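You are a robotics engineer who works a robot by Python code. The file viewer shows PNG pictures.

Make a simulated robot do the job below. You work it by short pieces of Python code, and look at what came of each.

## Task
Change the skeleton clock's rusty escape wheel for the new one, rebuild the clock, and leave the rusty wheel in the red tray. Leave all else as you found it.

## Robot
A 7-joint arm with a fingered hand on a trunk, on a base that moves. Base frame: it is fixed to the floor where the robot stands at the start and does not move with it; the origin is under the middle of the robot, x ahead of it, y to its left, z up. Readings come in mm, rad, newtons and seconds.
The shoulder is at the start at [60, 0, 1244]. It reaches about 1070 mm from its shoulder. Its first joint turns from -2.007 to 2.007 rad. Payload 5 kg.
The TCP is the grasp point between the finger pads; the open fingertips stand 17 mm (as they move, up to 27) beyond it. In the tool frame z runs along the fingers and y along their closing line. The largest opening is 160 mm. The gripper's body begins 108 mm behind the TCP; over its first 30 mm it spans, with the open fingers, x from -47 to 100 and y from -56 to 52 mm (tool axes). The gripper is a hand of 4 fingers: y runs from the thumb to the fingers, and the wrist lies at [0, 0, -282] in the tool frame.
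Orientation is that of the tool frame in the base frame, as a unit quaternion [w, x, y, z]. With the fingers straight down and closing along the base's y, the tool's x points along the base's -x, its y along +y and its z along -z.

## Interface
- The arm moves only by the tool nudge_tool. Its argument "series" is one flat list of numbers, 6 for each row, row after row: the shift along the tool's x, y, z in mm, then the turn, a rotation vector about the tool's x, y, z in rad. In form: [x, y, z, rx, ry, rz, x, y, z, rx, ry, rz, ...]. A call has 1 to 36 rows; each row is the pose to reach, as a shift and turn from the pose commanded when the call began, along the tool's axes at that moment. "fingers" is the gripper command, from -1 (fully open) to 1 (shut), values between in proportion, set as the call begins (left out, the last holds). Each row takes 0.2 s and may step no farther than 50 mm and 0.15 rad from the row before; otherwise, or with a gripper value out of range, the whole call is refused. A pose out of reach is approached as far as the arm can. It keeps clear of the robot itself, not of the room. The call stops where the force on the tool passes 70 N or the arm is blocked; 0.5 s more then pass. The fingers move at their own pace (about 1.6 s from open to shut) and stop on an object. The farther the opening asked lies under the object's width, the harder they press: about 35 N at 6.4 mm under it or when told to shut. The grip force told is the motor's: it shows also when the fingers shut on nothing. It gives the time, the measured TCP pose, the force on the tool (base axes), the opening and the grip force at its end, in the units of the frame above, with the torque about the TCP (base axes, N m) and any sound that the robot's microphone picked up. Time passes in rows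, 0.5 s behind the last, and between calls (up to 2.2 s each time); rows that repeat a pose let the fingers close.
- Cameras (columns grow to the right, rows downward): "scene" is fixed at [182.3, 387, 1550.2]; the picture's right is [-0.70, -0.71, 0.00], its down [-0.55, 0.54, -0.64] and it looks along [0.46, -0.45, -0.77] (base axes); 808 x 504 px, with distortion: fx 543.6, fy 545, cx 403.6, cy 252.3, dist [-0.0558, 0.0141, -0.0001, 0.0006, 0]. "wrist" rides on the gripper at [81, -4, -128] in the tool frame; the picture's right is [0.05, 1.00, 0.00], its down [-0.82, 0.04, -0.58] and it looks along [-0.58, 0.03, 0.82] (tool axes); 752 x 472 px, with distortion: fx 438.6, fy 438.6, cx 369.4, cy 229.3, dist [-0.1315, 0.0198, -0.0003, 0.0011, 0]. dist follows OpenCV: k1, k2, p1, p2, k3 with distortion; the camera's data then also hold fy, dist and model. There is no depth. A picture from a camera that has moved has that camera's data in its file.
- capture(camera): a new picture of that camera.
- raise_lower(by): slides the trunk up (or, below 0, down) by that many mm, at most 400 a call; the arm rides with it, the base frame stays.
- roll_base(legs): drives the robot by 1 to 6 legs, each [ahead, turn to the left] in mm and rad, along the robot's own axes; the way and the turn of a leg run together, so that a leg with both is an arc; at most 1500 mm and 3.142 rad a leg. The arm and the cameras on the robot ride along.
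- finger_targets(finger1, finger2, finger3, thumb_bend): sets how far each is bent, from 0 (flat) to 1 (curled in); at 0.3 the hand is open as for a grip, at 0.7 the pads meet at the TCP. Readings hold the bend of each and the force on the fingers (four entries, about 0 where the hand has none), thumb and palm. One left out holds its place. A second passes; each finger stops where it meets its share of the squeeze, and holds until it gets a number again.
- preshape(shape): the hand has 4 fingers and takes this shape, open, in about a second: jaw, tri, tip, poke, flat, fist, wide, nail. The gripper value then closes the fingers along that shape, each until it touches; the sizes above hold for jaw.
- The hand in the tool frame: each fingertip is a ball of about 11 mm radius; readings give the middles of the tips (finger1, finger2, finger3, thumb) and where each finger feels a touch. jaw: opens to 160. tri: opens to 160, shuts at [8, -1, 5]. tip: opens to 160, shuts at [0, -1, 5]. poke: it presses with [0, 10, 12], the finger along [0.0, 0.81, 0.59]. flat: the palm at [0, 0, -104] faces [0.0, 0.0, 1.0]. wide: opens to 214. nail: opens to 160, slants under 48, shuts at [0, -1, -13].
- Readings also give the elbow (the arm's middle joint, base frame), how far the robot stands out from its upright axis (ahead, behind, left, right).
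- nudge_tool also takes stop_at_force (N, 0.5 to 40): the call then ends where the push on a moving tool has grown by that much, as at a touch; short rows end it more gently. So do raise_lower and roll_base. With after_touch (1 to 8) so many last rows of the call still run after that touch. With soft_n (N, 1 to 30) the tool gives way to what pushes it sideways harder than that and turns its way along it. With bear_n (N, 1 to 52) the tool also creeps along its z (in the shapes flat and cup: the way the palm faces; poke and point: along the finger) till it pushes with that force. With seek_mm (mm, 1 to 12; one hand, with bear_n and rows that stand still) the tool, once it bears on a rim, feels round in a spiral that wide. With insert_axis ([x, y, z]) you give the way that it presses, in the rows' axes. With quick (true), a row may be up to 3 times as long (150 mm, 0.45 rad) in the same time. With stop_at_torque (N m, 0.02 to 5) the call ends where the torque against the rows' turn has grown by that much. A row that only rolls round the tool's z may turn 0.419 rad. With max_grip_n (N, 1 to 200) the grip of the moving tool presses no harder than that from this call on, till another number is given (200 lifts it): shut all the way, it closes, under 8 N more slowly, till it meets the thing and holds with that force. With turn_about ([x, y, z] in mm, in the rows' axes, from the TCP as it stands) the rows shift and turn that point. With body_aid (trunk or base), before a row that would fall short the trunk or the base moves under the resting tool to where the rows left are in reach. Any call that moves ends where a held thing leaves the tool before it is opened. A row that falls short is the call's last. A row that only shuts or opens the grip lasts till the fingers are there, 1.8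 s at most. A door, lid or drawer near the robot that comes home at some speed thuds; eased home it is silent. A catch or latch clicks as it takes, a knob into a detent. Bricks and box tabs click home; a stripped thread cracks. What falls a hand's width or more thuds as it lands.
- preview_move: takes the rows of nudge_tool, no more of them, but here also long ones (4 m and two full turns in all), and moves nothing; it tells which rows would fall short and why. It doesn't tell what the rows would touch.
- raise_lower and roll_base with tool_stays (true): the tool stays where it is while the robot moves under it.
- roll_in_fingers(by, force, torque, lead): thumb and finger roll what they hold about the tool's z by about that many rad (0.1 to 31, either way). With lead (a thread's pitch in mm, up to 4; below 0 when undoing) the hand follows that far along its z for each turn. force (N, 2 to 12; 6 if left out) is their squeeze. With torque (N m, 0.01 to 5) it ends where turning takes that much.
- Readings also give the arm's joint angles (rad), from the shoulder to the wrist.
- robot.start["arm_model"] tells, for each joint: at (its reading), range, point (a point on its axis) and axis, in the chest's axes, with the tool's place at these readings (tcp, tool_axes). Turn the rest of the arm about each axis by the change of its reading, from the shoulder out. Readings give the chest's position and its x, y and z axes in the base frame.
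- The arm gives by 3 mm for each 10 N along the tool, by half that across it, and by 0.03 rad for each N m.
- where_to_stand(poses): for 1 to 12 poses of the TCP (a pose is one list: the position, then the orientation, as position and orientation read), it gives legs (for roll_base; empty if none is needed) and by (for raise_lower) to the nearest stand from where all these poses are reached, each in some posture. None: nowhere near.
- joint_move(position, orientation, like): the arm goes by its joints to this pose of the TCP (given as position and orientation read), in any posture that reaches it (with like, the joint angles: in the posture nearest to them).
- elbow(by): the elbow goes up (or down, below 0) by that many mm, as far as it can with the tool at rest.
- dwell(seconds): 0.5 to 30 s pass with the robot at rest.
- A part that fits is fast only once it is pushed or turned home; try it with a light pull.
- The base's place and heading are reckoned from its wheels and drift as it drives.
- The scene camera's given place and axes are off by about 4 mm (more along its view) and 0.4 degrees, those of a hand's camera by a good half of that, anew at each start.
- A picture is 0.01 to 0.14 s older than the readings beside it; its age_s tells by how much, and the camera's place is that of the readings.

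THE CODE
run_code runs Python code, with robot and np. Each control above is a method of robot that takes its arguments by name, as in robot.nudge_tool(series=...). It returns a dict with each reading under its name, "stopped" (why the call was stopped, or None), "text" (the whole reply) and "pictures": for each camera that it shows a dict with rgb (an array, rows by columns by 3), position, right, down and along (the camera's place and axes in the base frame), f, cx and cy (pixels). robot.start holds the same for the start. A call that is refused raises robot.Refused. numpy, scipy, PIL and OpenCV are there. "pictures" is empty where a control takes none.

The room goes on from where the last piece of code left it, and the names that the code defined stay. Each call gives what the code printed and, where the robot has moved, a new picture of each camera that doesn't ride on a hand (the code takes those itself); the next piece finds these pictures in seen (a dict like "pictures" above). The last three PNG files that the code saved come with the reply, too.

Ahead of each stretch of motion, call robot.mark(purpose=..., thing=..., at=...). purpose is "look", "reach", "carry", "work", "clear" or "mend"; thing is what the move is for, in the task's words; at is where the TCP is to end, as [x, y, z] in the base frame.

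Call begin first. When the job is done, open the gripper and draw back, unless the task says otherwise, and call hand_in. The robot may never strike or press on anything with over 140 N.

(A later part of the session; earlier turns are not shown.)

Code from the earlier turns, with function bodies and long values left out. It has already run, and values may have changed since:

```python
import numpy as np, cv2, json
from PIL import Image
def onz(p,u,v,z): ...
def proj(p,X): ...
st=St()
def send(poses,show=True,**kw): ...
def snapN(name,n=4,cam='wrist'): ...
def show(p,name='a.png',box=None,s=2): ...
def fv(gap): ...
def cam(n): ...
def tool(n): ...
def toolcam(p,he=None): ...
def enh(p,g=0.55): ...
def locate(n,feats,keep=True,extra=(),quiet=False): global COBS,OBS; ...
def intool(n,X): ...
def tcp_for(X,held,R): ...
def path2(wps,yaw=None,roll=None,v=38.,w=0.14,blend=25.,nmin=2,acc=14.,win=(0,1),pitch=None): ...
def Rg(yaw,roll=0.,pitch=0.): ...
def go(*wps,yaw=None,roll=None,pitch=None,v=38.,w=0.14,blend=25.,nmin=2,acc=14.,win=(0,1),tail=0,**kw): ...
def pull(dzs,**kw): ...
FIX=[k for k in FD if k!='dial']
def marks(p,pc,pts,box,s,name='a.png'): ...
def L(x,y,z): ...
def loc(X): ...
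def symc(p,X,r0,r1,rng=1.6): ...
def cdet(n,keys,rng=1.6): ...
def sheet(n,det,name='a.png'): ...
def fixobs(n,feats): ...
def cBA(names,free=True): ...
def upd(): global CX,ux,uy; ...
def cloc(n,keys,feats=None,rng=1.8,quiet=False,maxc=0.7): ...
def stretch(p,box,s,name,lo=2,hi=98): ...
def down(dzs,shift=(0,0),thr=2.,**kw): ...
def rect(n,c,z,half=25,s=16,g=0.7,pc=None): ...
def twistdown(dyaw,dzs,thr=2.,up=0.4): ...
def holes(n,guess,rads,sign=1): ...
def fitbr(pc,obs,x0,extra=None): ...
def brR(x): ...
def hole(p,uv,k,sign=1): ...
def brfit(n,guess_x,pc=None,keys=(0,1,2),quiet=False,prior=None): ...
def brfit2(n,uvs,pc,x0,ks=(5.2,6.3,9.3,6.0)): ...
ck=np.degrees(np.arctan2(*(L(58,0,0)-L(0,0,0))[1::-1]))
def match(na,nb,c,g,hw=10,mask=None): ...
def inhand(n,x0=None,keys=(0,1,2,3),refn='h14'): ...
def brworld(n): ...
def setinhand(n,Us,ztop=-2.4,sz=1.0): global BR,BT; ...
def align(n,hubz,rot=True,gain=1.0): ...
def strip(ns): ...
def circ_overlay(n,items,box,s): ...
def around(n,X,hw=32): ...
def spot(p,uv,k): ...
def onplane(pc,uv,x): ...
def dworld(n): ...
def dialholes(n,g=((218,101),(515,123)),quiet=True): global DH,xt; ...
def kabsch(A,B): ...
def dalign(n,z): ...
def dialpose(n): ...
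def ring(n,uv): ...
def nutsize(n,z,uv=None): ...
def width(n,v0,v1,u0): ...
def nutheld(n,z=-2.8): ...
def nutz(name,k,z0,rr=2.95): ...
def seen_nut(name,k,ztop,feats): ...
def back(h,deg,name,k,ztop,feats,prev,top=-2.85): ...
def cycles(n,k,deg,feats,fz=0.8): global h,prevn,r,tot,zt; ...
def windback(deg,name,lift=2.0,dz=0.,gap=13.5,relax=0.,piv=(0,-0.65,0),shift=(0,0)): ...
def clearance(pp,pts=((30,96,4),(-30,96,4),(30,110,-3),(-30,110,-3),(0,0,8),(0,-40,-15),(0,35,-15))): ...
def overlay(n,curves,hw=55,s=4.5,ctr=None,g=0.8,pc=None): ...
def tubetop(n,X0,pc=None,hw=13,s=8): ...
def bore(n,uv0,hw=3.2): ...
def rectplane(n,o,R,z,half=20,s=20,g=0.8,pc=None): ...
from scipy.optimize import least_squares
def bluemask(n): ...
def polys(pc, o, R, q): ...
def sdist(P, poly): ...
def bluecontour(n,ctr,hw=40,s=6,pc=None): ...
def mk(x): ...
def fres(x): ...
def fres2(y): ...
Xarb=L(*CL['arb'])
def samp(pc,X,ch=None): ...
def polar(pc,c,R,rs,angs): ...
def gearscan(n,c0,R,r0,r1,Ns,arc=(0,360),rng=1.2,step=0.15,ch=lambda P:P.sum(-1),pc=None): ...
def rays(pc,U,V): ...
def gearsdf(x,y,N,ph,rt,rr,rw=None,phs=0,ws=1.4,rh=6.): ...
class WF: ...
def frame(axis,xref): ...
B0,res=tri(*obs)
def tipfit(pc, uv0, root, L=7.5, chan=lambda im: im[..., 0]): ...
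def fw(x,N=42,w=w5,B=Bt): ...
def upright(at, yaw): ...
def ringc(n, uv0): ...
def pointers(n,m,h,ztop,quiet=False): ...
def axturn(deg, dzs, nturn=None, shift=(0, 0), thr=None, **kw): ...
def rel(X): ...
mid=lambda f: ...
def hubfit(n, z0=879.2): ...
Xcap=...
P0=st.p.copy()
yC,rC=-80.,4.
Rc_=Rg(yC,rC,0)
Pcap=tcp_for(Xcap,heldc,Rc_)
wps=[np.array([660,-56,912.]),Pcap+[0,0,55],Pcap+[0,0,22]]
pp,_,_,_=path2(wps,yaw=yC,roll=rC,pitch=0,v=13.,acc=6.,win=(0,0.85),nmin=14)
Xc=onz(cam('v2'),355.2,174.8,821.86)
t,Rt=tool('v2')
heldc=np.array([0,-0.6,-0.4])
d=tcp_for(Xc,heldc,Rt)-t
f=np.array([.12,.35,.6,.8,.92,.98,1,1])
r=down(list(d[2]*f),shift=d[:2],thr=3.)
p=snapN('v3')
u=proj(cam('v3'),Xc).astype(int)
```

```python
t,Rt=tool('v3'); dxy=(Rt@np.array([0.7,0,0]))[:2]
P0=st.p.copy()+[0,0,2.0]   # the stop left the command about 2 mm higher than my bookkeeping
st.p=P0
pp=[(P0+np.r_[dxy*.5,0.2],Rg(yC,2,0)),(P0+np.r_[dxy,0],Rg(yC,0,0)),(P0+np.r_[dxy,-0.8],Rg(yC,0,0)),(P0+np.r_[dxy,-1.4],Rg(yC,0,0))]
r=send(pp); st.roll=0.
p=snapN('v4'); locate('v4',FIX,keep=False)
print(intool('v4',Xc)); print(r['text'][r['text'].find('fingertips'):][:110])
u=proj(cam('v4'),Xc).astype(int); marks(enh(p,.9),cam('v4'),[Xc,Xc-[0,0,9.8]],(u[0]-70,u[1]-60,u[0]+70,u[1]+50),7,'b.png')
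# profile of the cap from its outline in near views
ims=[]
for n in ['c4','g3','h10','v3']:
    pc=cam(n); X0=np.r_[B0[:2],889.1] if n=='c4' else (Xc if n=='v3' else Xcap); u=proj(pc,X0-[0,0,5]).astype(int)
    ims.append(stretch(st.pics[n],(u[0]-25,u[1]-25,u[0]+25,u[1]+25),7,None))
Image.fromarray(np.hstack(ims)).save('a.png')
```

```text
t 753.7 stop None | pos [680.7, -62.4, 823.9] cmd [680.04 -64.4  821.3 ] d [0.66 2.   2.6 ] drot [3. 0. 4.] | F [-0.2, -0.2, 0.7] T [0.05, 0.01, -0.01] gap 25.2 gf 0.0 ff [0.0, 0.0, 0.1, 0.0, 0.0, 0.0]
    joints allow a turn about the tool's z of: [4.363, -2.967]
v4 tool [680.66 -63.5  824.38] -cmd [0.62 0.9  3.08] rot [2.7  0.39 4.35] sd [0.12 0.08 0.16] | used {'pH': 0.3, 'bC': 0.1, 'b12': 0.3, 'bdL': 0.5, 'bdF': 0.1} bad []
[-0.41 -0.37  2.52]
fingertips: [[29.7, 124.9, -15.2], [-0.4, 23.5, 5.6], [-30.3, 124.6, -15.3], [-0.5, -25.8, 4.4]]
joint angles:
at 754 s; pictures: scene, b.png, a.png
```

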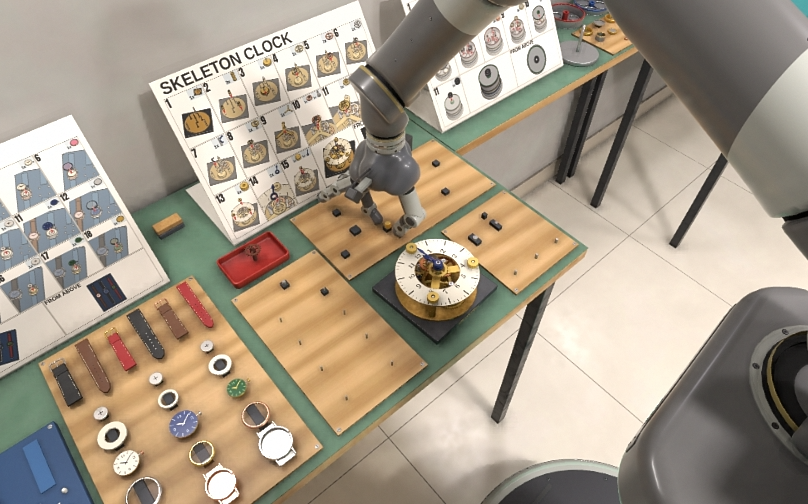

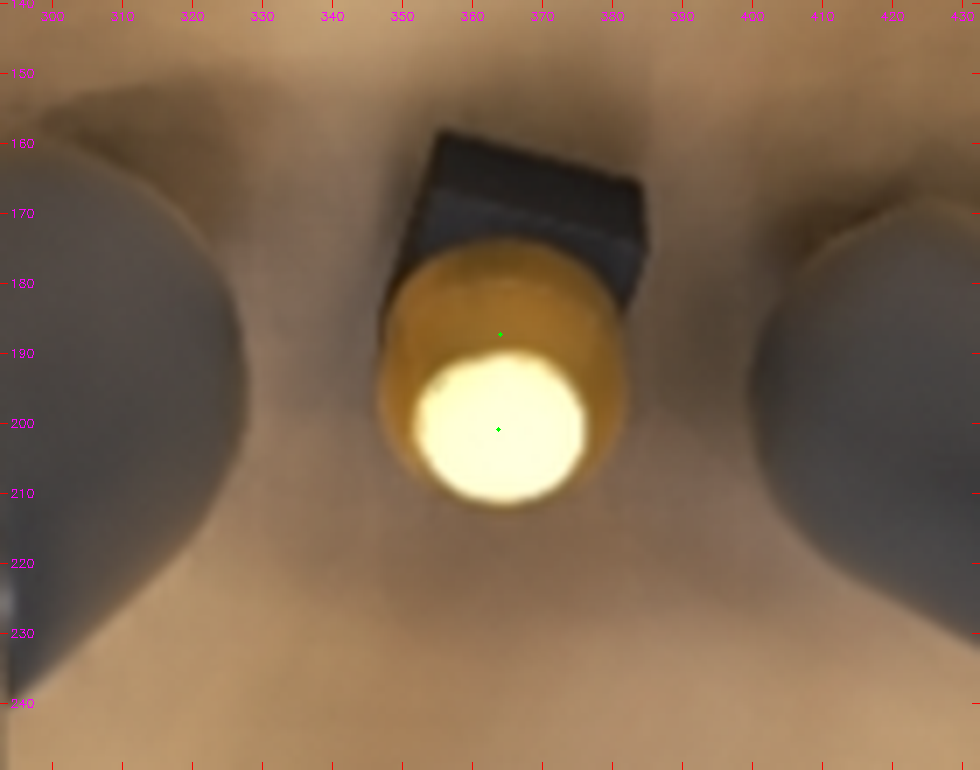

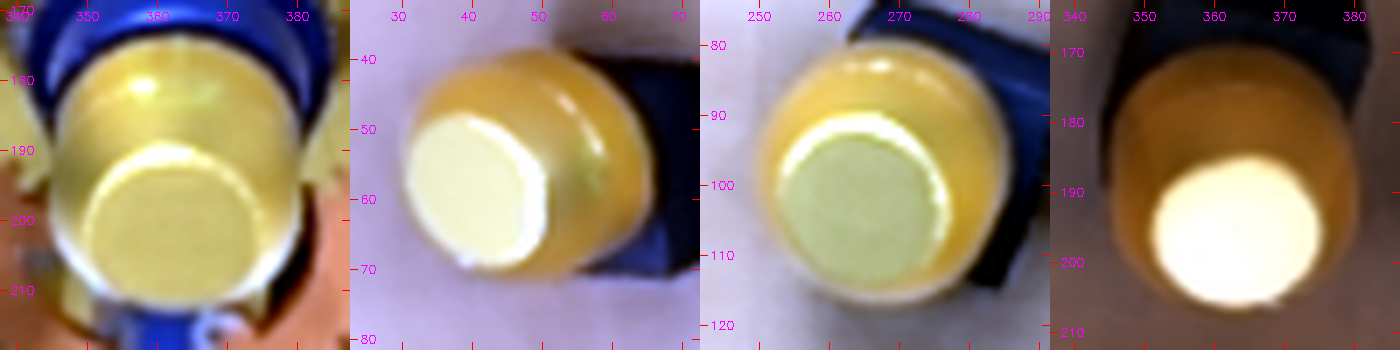

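```python
P1=st.p+[0,-0.15,-1.7]
r=send([(P1,st.R)]*4,fingers=1,max_grip_n=8)
p=snapN('v5'); locate('v5',FIX,keep=False)
print(intool('v5',Xc)); print(r['text'][r['text'].find('fingertips'):][:110])
u=proj(cam('v5'),Xc).astype(int); marks(enh(p,.9),cam('v5'),[Xc,Xc-[0,0,9.8]],(u[0]-70,u[1]-60,u[0]+70,u[1]+50),7,'b.png');
```

```text
t 755.0 stop None | pos [678.9, -63.8, 823.7] cmd [680.04 -64.55 819.6 ] d [-1.14  0.75  4.1 ] drot [1. 4. 4.] | F [0.5, 0.0, 3.9] T [0.0, 0.05, -0.03] gap 9.0 gf 8.0 ff [0.1, 6.8, 0.0, 0.0, 8.9, 0.0]
    mean force: [-0.82, -0.4, 4.55] / touch: [-, [0.2, 6.9, 7.2], -, [-1.4, -11.2, 10.0]] / joints allow a turn about the tool's z of: [4.363, -2.967]
v5 tool [679.44 -64.12 823.88] -cmd [-0.6   0.43  4.28] rot [1.27 4.46 4.36] sd [0.12 0.08 0.15] | used {'pH': 0.1, 'pM': 0.5, 'bC': 0.2, 'b12': 0.1, 'bdL': 0.5, 'bdF': 0.3} bad []
[-0.02  0.95  2.02]
fingertips: [[30.1, 119.3, -10.5], [-0.2, 14.4, 5.9], [-29.8, 118.5, -9.3], [-0.2, -17.3, 3.9]]
touch: [-, [0.
at 755 s; pictures: scene, b.png
```

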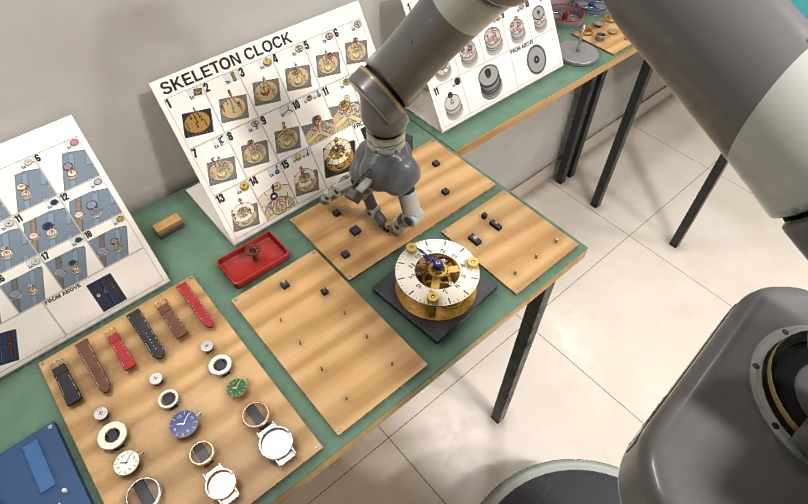

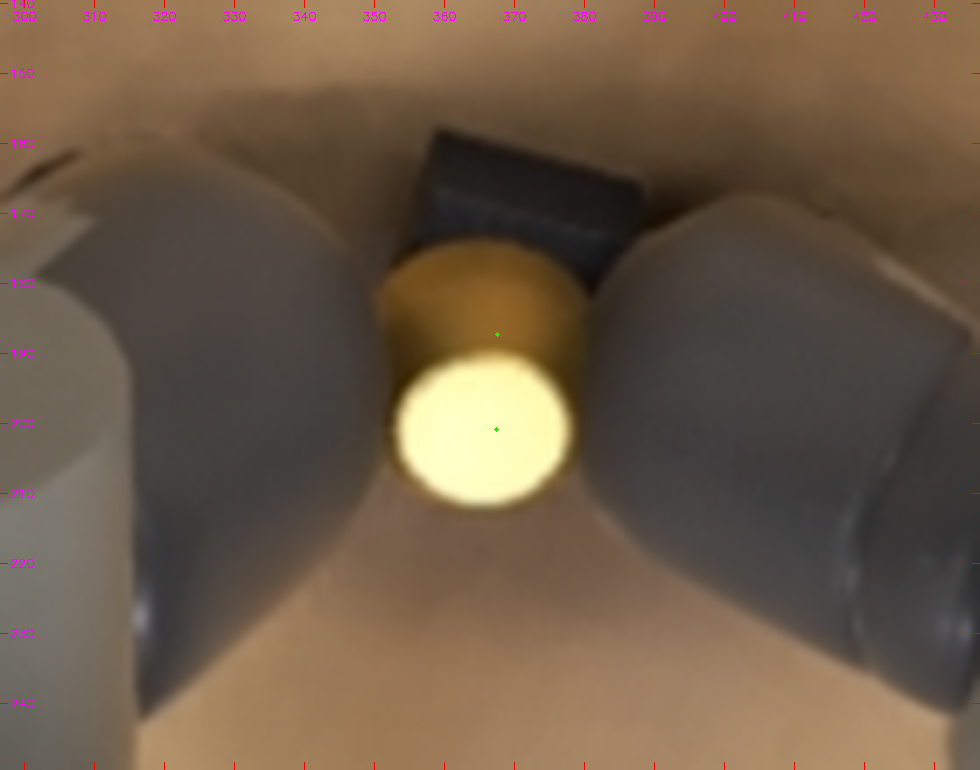

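```python
def capc(n,uv0=(365.5,200.5)):
    # centre of the cap's flat top, by its edge
    im=st.pics[n]['rgb'].astype(np.float32).sum(-1); uv=np.array(uv0,float); a=np.radians(np.arange(-30,211,6)); rs=np.arange(8.5,15.5,0.1); P=[]
    for t_ in a:
        Q=uv+rs[:,None]*[np.cos(t_),np.sin(t_)*0.88]; v=cv2.remap(im,Q[None,:,0].astype(np.float32),Q[None,:,1].astype(np.float32),cv2.INTER_CUBIC)[0]; P.append(Q[np.argmin(np.gradient(v))])
    P=np.array(P); return least_squares(lambda q:np.hypot(P[:,0]-q[0],(P[:,1]-q[1])/0.88)-q[2],[*uv,12],loss='cauchy',f_scale=0.3).x
robot.mark(purpose='carry',thing='the cap of the hands',at=[float(Xarb[0]),float(Xarb[1]),891.])
r=pull([2,5,8,10])
p=snapN('v6'); locate('v6',FIX,keep=False)
print(capc('v5'),capc('v6')); print(r['text'][r['text'].find('fingertips'):][:110])
show(enh(p,.9),'b.png',(297,140,437,250),7);
```

```text
t 756.3 stop None | pos [680.7, -63.7, 831.9] cmd [680.04 -64.55 829.6 ] d [0.66 0.85 2.3 ] drot [1. 4. 4.] | F [0.1, -0.2, -0.1] T [0.0, 0.02, 0.03] gap 8.6 gf 8.4 ff [0.1, 7.0, 0.1, 0.1, 7.0, 0.0]
    touch: [-, [-0.1, 5.5, 6.2], -, [0.0, -5.8, 4.1]] / joints allow a turn about the tool's z of: [4.363, -2.967]
v6 tool [680.19 -64.1  832.49] -cmd [0.15 0.45 2.89] rot [2.47 3.55 2.99] sd [0.12 0.11 0.22] | used {'pH': 0.1, 'bC': 0.2, 'bdL': 0.5, 'bdF': 0.1, 'bdR': 0.7} bad ['pM']
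[365.44 200.67  12.14] [365.02 200.83  12.16]
fingertips: [[30.1, 96.8, 3.8], [-0.2, 14.4, 5.9], [-29.6, 107.3, -1.1], [-0.2, -17.3, 3.9]]
touch: [-, [-0.1,
at 756 s; pictures: scene, b.png
```

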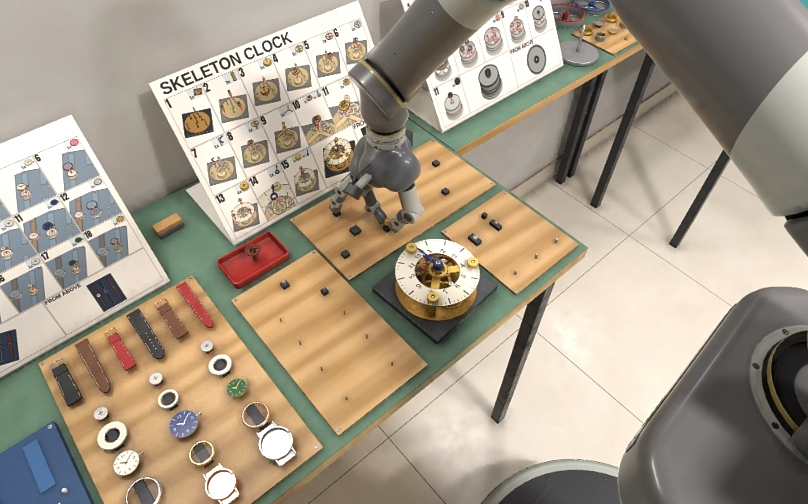

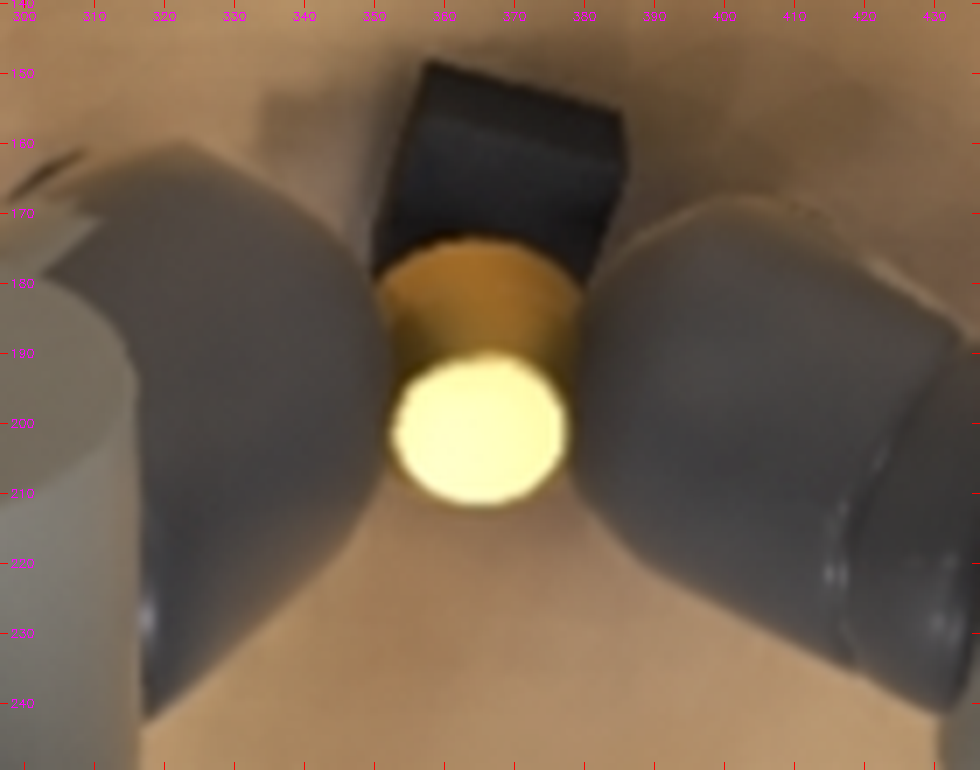

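```python
Ct=onz(toolcam(st.pics['v6']),*capc('v6')[:2],2.0); Cb=Ct+[0,0,9.8]; print(Ct)
yF=-8.; Rf=Rg(yF,0,0); Pf=tcp_for(Xarb+[0,0,5.],Cb,Rf)-np.array([0.3,0,2.2]); print(Pf)
wps=[np.array([676,-62,885.]),np.array([625,-47,912.]),Pf+[14,-1,13],Pf]
pp,_,_,_=path2(wps,yaw=yF,roll=0,pitch=0,v=22.,acc=7.,win=(0.08,0.95))
print(len(pp),clearance([(st.p,st.R)]+pp,pts=((30,97,4),(-30,97,4),(0,-20,8),(0,16,8),(0,-55,-20))))
r=go(*wps,yaw=yF,roll=0,pitch=0,v=22.,acc=7.,win=(0.08,0.95),tail=1)
p=snapN('v7'); cloc('v7',['n12','n4','n8','third'])
c7=capc('v7'); print(c7); t,Rt=tool('v7'); print(t+Rt@Cb-Xarb,Rt[:,2])
show(enh(p,.8),'b.png',(270,110,470,320),5);
```

```text
[-0.03  0.08  2.  ]
[524.46 -28.01 898.06]
13 (np.float64(1.890579707599663), ((0, 16, 8), array([526.69, -12.16, 890.06]), 883.5))
t 759.3 stop None | pos [524.6, -28.4, 900.8] cmd [524.46 -28.01 898.06] d [ 0.14 -0.39  2.74] drot [0. 4. 2.] | F [0.2, 0.4, 0.6] T [-0.02, -0.01, -0.04] gap 8.6 gf 8.0 ff [0.0, 7.1, 0.0, 0.0, 7.0, 0.0]
    touch: [-, [-0.3, 6.2, 5.3], -, [-0.4, -5.6, 4.4]] / joints allow a turn about the tool's z of: [5.934, -2.094]
v7 tool [523.91 -28.11 901.31] err [-0.55 -0.11  3.25] rot [0.65 3.2  0.97] {'n12': 0.4, 'n4': 0.0, 'n8': 0.1, 'pH': 0.0, 'pM': 0.1, 'pF': 0.2, 'sRBR': 0.3, 'sBFR': 0.2, 'bS': 0.2, 'b8': 0.2, 'b12': 0.2}
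[364.36 201.43  13.53]
[-0.89 -0.1   6.05] [-0.  0. -1.]
at 759 s; pictures: scene, b.png
```

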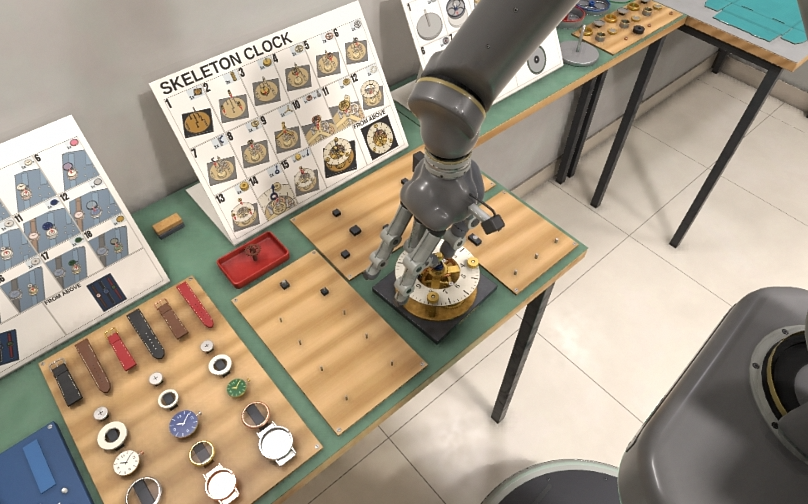

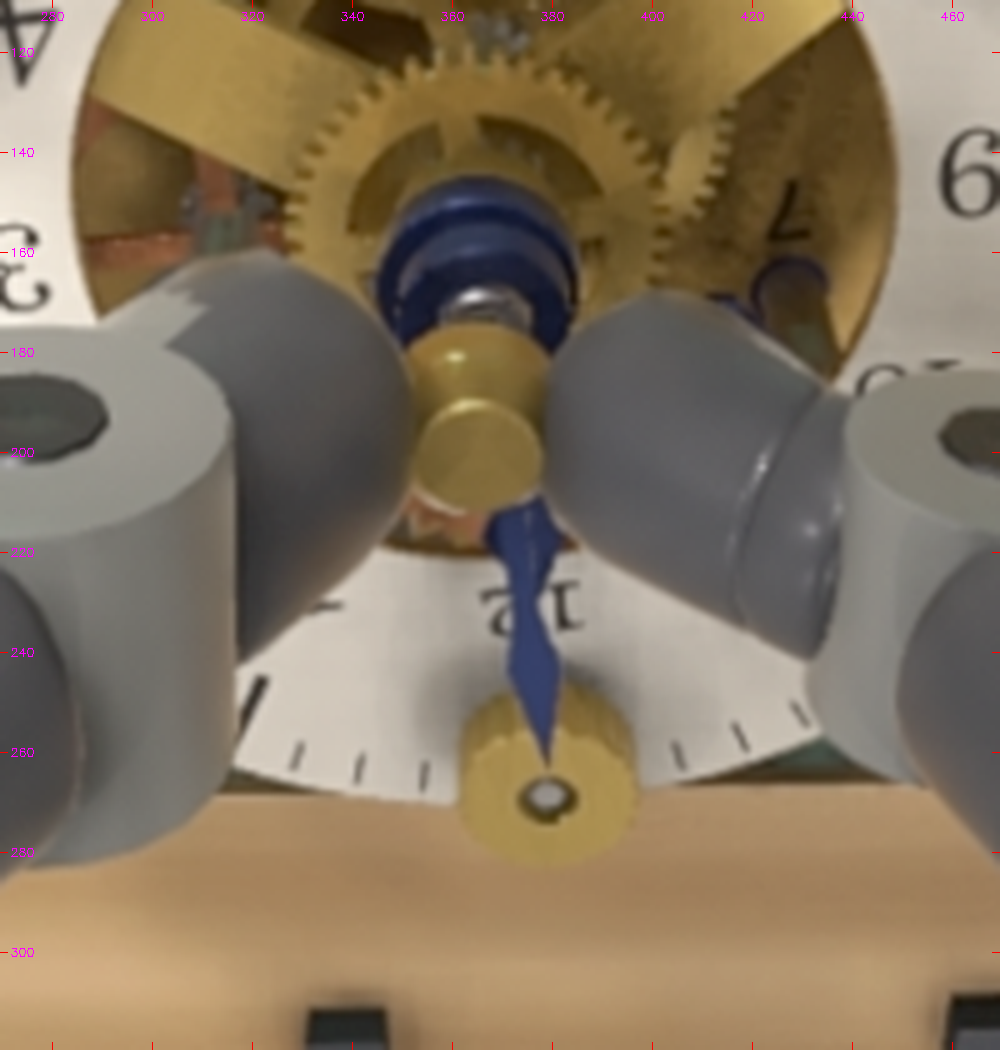

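```python
ims=[]
for n in ['u12','u13','v1']:
    u=proj(cam(n),Xarb).astype(int); ims.append(marks(enh(st.pics[n],.9),cam(n),[Xarb,np.r_[Xarb[:2],879.2]],(u[0]-18,u[1]-22,u[0]+20,u[1]+14),12,None))
Image.fromarray(np.hstack(ims)).save('a.png')
ims=[stretch(st.pics[n],(340,165,392,220),9,None) for n in ['v6','v7']]
Image.fromarray(np.hstack(ims)).save('b.png')
```

```text
at 759 s; pictures: a.png, b.png
```

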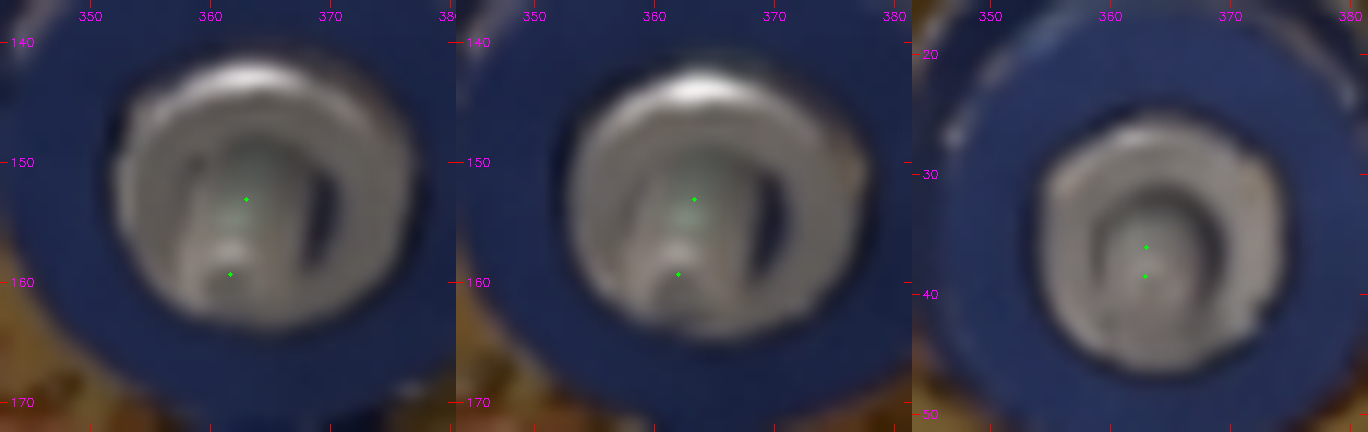

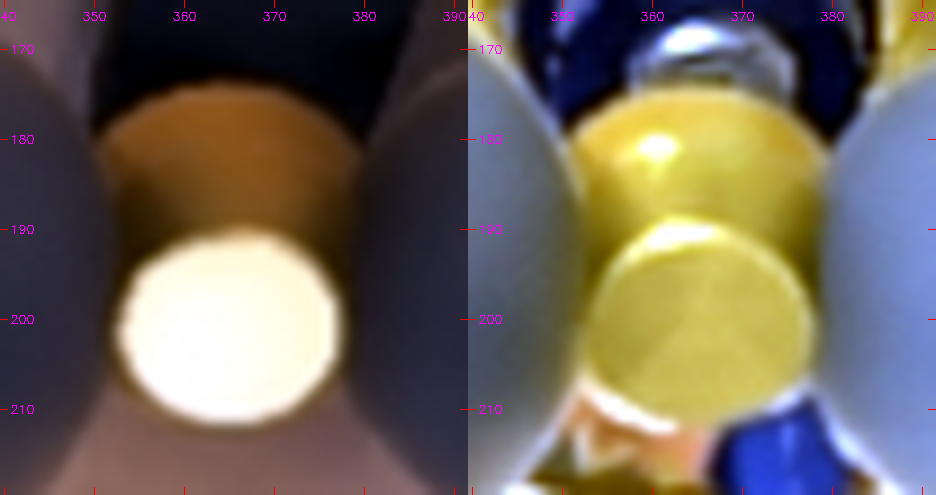

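```python
r=down([-1.5,-3.3,-4.8,-5.8,-6.6,-7.4,-8.1,-8.7,-9.3,-9.8,-10.3,-10.8],shift=(1.05,0.15),thr=2.8)
p=snapN('v8'); cloc('v8',['n12','n4','n8'])
t,Rt=tool('v8'); print(t+Rt@Cb-Xarb,(t+Rt@Ct)[2]); print(r['text'][:900])
show(enh(p,.8),'b.png',(270,110,470,320),5)
ims=[stretch(st.pics[n],(340,155,392,220),9,None) for n in ['v7','v8']]
Image.fromarray(np.hstack(ims)).save('a.png')
```

```text
t 762.0 stop None | pos [525.1, -26.7, 891.2] cmd [525.51 -27.86 887.26] d [-0.41  1.16  3.94] drot [0. 4. 2.] | F [-0.2, -0.8, 2.7] T [0.01, -0.02, 0.01] gap 8.5 gf 8.0 ff [0.0, 7.2, 0.0, 0.1, 7.5, 0.0]
    touch: [-, [1.0, 6.0, 5.0], -, [0.1, -5.7, 4.5]] / joints allow a turn about the tool's z of: [5.934, -2.094]
v8 tool [525.51 -28.08 891.78] err [-0.   -0.22  4.52] rot [-0.03  2.96  0.46] {'n12': 0.3, 'n4': 0.1, 'n8': 0.1, 'pH': 0.2, 'pM': 0.2, 'pF': 0.2, 'sBFR': 0.1, 'bS': 0.1, 'b8': 0.1, 'b12': 0.2}
[ 0.71 -0.07 -3.48] 889.7756179927717
t: 762.0
position: [525.1, -26.7, 891.2]
orientation: [-0.002, 0.069, 0.998, 0.0]
force: [-0.2, -0.8, 2.7]
wrist_torque: [0.01, -0.02, 0.01]
finger_gap: 8.5
grasp_force: 8.0
shape: tip
bend: [0.27, 0.68, 0.16, 0.68]
finger forces: [0.0, 7.2, 0.0, 0.1, 7.5, 0.0]
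fingertips: [[30.1, 95.2, 4.1], [-0.2, 14.4, 5.9], [-29.8, 106.7, 0.2], [-0.2, -17.3, 3.9]]
touch: [-, [1.0, 6.0, 5.0], -, [0.1, -5.7, 4.5]]
joint angles: [0.368, 0.719, 0.356, 2.049, -0.672, 0.539, -1.175]
elbow: [331.8, -88.6, 1509.4]
joints allow a turn about the tool's z of: [5.934, -2.094]
trunk travel left (down, up): [-852.0, 138.0]
robot x, y, heading: [-3.9, -0.0, -0.003]
stands out: [588.0, 302.0, 345.0, 345.0]
chest position: [-0.6, 0.8, 1242.4]
chest axes: [[1.0, 0.0, 0.0001], [0.0, 1.0, 0.0], [-0.0001, 0.0, 1.0]]
at 762 s; pictures: scene, b.png, a.png
```

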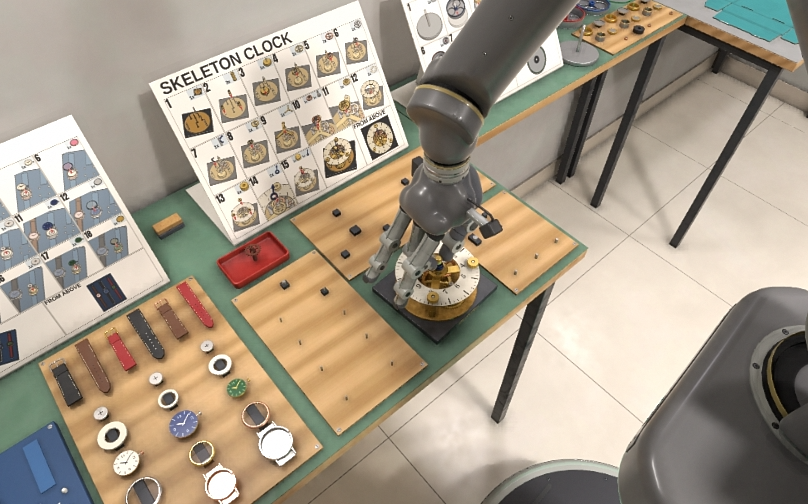

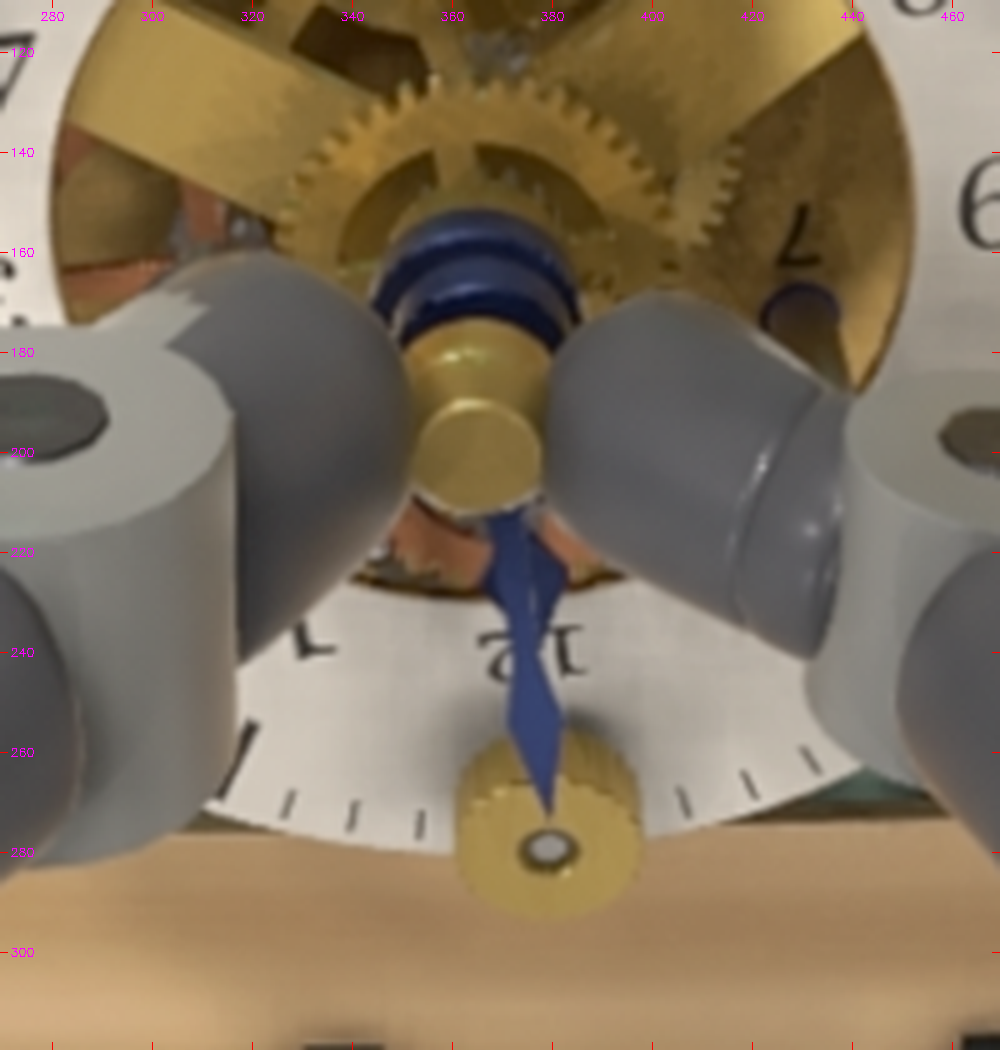

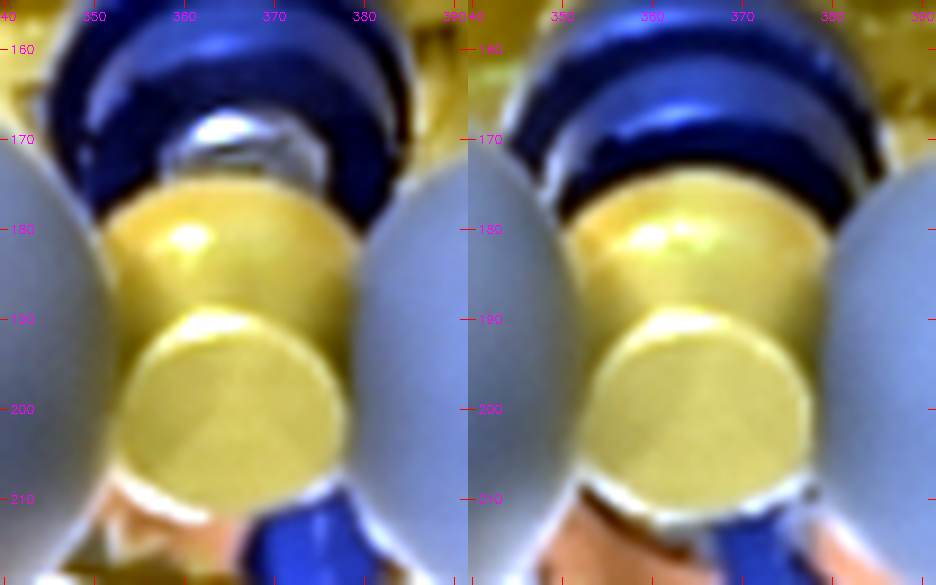

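```python
def axprof(n,xy,z0=884.,half=22,s=14,wd=9):
    # view rectified on an upright plane facing the camera through the near side: rows give height for a point 6.5 mm before the axis
    pc=cam(n); o=np.array(pc['position']); f=o[:2]-xy; f/=np.linalg.norm(f); g=np.array([-f[1],f[0]])
    zz=z0+half-(np.arange(2*half*s)+.5)/s; yy=(np.arange(2*wd*s)+.5)/s-wd; Z,Y=np.meshgrid(zz,yy,indexing='ij')
    X=np.stack([xy[0]+6.5*f[0]+Y*g[0],xy[1]+6.5*f[1]+Y*g[1],Z],-1); I=samp(pc,X); I=(255*(np.clip(I,0,255)/255)**.75).astype(np.uint8)
    for z in range(int(z0-half)+1,int(z0+half)):
        k=int((z0+half-z)*s); I[k,:(14 if z%5==0 else 6)]=(255,0,0)
        if z%5==0: cv2.putText(I,str(z),(16,k+4),0,.45,(255,0,255),1)
    cv2.putText(I,n,(150,20),0,.7,(0,255,0),2); return I
Image.fromarray(np.hstack([axprof(n,B0[:2]) for n in ['c3','c4']]+[axprof(n,Xarb[:2]+[.3,0]) for n in ['u10','v7','v8']])).save('a.png')
```

```text
at 762 s; pictures: a.png
```

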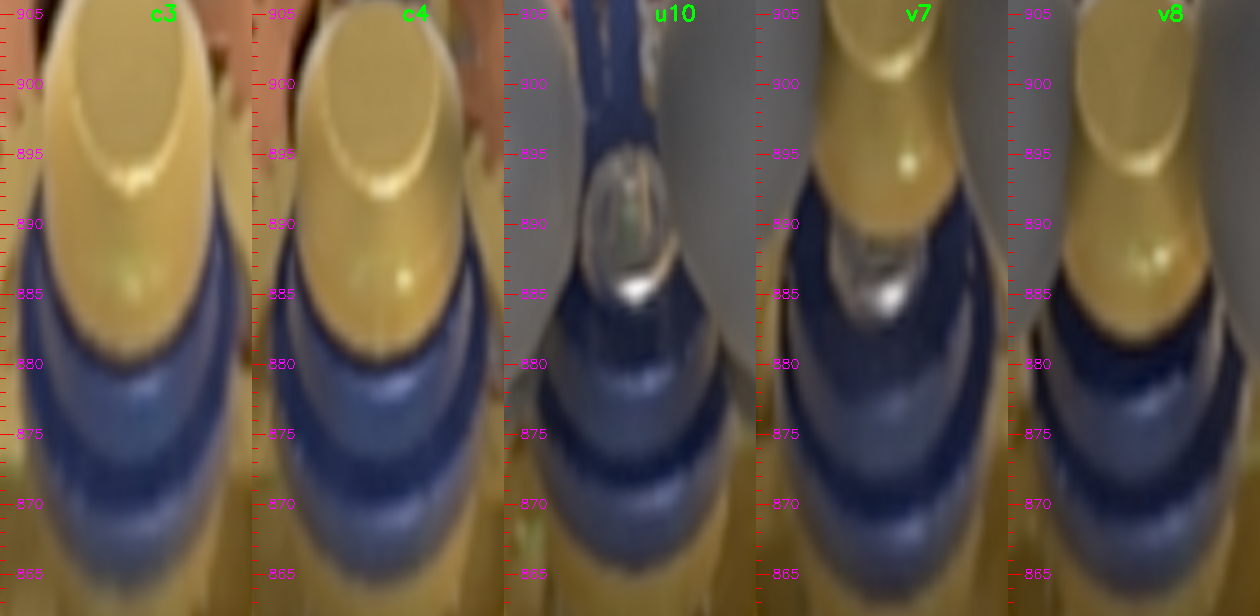

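```python
robot.mark(purpose='work',thing='the cap of the hands, pressed home',at=[float(Xarb[0]),float(Xarb[1]),890.5])
r=down([0,-0.5,-1.0,-1.5,-2.0,-2.5,-3.0,-3.5,-4.0],shift=(-0.4,0.05),thr=9.,fingers=1,max_grip_n=14)
print(r['text'][:700]); print([l for l in r['text'].split('\n') if 'heard' in l])
p=snapN('v9'); cloc('v9',['n12','n4','n8'])
t,Rt=tool('v9'); print(t+Rt@Cb-Xarb,(t+Rt@Ct)[2])
show(enh(p,.8),'b.png',(270,110,470,320),5)
Image.fromarray(np.hstack([axprof(n,B0[:2]) for n in ['c4']]+[axprof(n,Xarb[:2]+[.3,0]) for n in ['v8','v9']])).save('a.png')
```

```text
t 764.1 stop None | pos [526.1, -28.7, 889.7] cmd [525.11 -27.81 883.26] d [ 0.99 -0.89  6.44] drot [0. 2. 2.] | F [-0.7, -0.3, 5.2] T [-0.03, 0.01, 0.0] gap 9.1 gf 13.8 ff [0.0, 12.6, 0.0, 0.0, 12.8, 0.0]
    touch: [-, [-0.7, 6.8, 4.3], -, [-0.4, -5.5, 2.5]] / joints allow a turn about the tool's z of: [5.934, -2.094]
t: 764.1
position: [526.1, -28.7, 889.7]
orientation: [-0.001, 0.069, 0.998, 0.0]
force: [-0.7, -0.3, 5.2]
wrist_torque: [-0.03, 0.01, 0.0]
finger_gap: 9.1
grasp_force: 13.8
shape: tip
bend: [0.27, 0.69, 0.15, 0.68]
finger forces: [0.0, 12.6, 0.0, 0.0, 12.8, 0.0]
fingertips: [[30.1, 95.2, 4.1], [0.2, 13.6, 5.1], [-30.3, 107.8, -1.2], [0.3, -16.3, 2.9]]
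touch: [-, [-0.7, 6.8, 4.3], -, [-0.4, -5.5, 2.5]]
joint angles: [0.367, 0.723, 0.354, 2.049, -0.674, 0.536, -1.173]
elbow: [331.3, -88.0, 1505.9]
joints allow a turn about the tool's z of: [5.934, -2.094]
trunk travel left (down, up): [-852.0, 138.0]
robot x, y, heading: [-3.9, -0.0, -0.003]
stands out: [588.0, 302.0, 345.0, 345.0]
chest posi
[]
v9 tool [525.67 -28.32 889.42] err [ 0.55 -0.51  6.16] rot [-0.12  2.38  0.57] {'n12': 0.2, 'n4': 0.0, 'n8': 0.0, 'pH': 0.1, 'pM': 0.0, 'pF': 0.2, 'sBFR': 0.2, 'sBBL': 0.4, 'bS': 0.2, 'b8': 0.2, 'b12': 0.2}
[ 0.88 -0.31 -5.84] 887.4190435872499
at 764 s; pictures: scene, b.png, a.png
```

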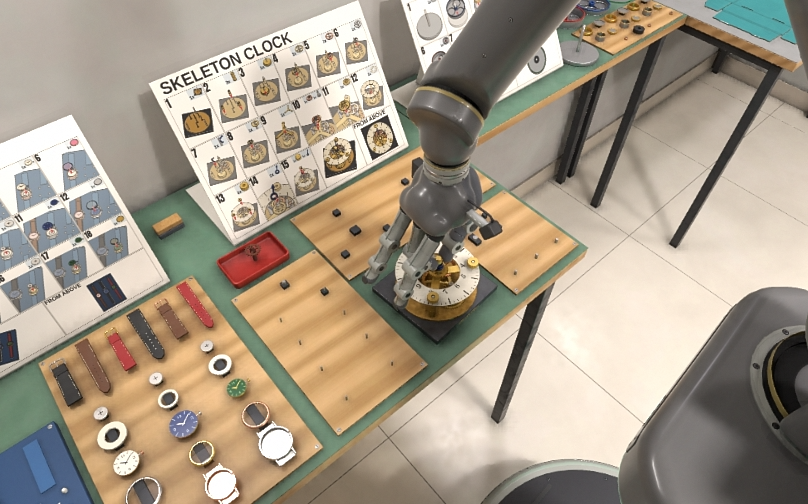

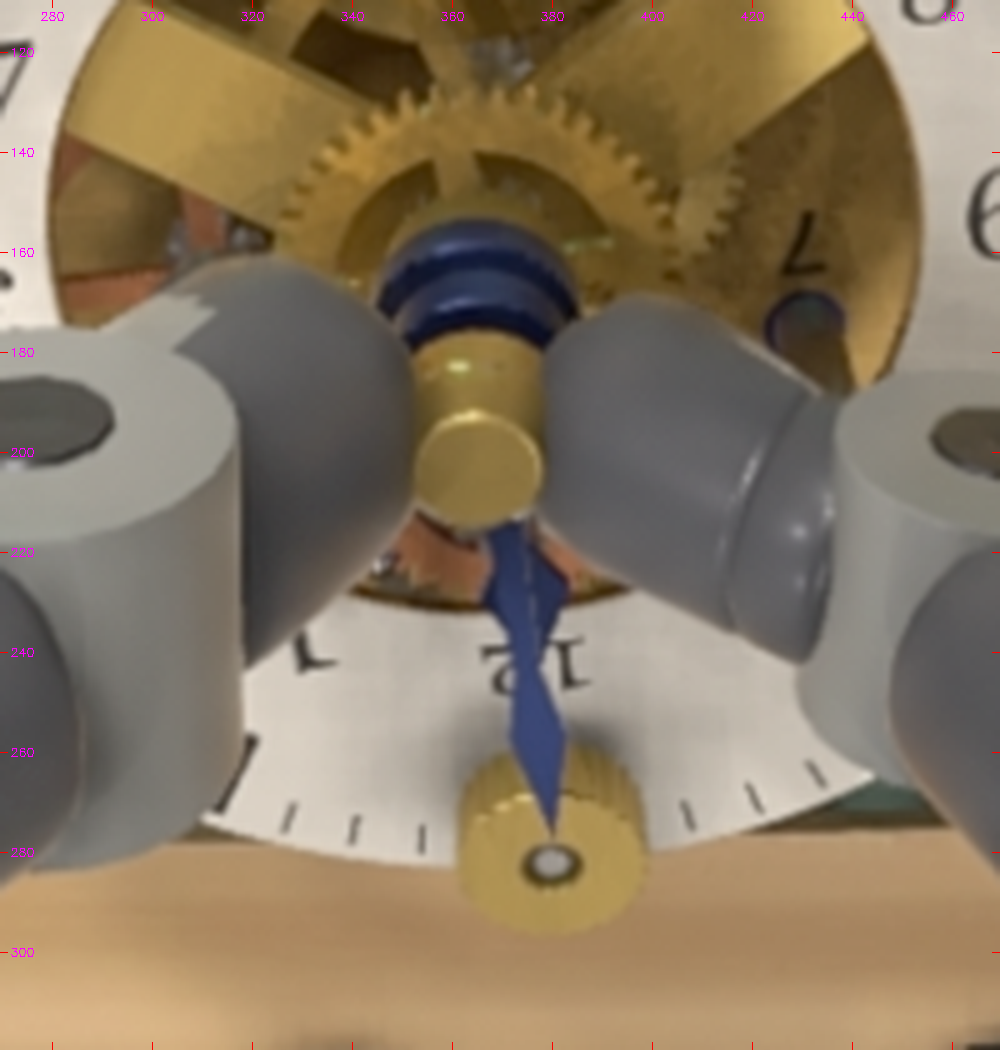

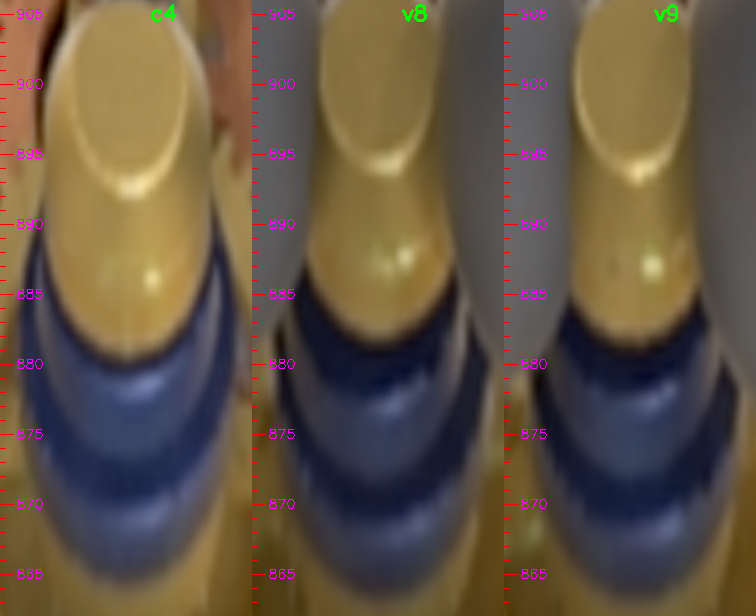

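```python
def heard(r): return [l for l in r['text'].split('\n') if 'heard' in l or 'sound' in l]
r=down([0,-0.5,-1.0,-1.5,-2.0,-2.5,-3.0,-3.5,-3.5],shift=(-0.5,0.2),thr=7.,fingers=1,max_grip_n=24)
print(heard(r)); print(r['text'][r['text'].find('fingertips'):][:110])
p=snapN('v10'); cloc('v10',['n12','n4','n8'])
t,Rt=tool('v10'); print(t+Rt@Cb-Xarb,(t+Rt@Ct)[2])
show(enh(p,.8),'b.png',(270,110,470,320),5)
Image.fromarray(np.hstack([axprof(n,B0[:2]) for n in ['c4']]+[axprof(n,Xarb[:2]+[.3,0]) for n in ['v8','v9','v10']])).save('a.png')
```

```text
t 766.1 stop None | pos [525.4, -26.9, 886.6] cmd [524.61 -27.61 879.76] d [0.79 0.71 6.84] drot [ 2.  2. -0.] | F [-0.9, -1.4, 8.5] T [0.02, 0.0, 0.0] gap 9.1 gf 24.2 ff [0.1, 22.3, 0.1, 0.0, 23.1, 0.0]
    touch: [-, [0.4, 6.5, 3.5], -, [0.1, -5.7, 3.3]] / joints allow a turn about the tool's z of: [5.934, -2.094] / heard: snap
['heard: snap']
fingertips: [[30.6, 94.0, 5.3], [0.2, 13.6, 5.1], [-30.3, 107.8, -1.2], [-0.3, -15.1, 2.9]]
touch: [-, [0.4, 6
v10 tool [525.6  -28.09 886.98] err [ 0.98 -0.48  7.23] rot [0.07 1.24 0.19] {'n12': 0.2, 'n4': 0.0, 'n8': 0.1, 'pH': 0.0, 'pM': 0.2, 'pF': 0.4, 'sBFR': 0.2, 'sBBL': 0.3, 'bS': 0.2, 'b8': 0.2, 'b12': 0.2}
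[ 0.82 -0.08 -8.27] 884.9844645215252
at 766 s; pictures: scene, b.png, a.png
```

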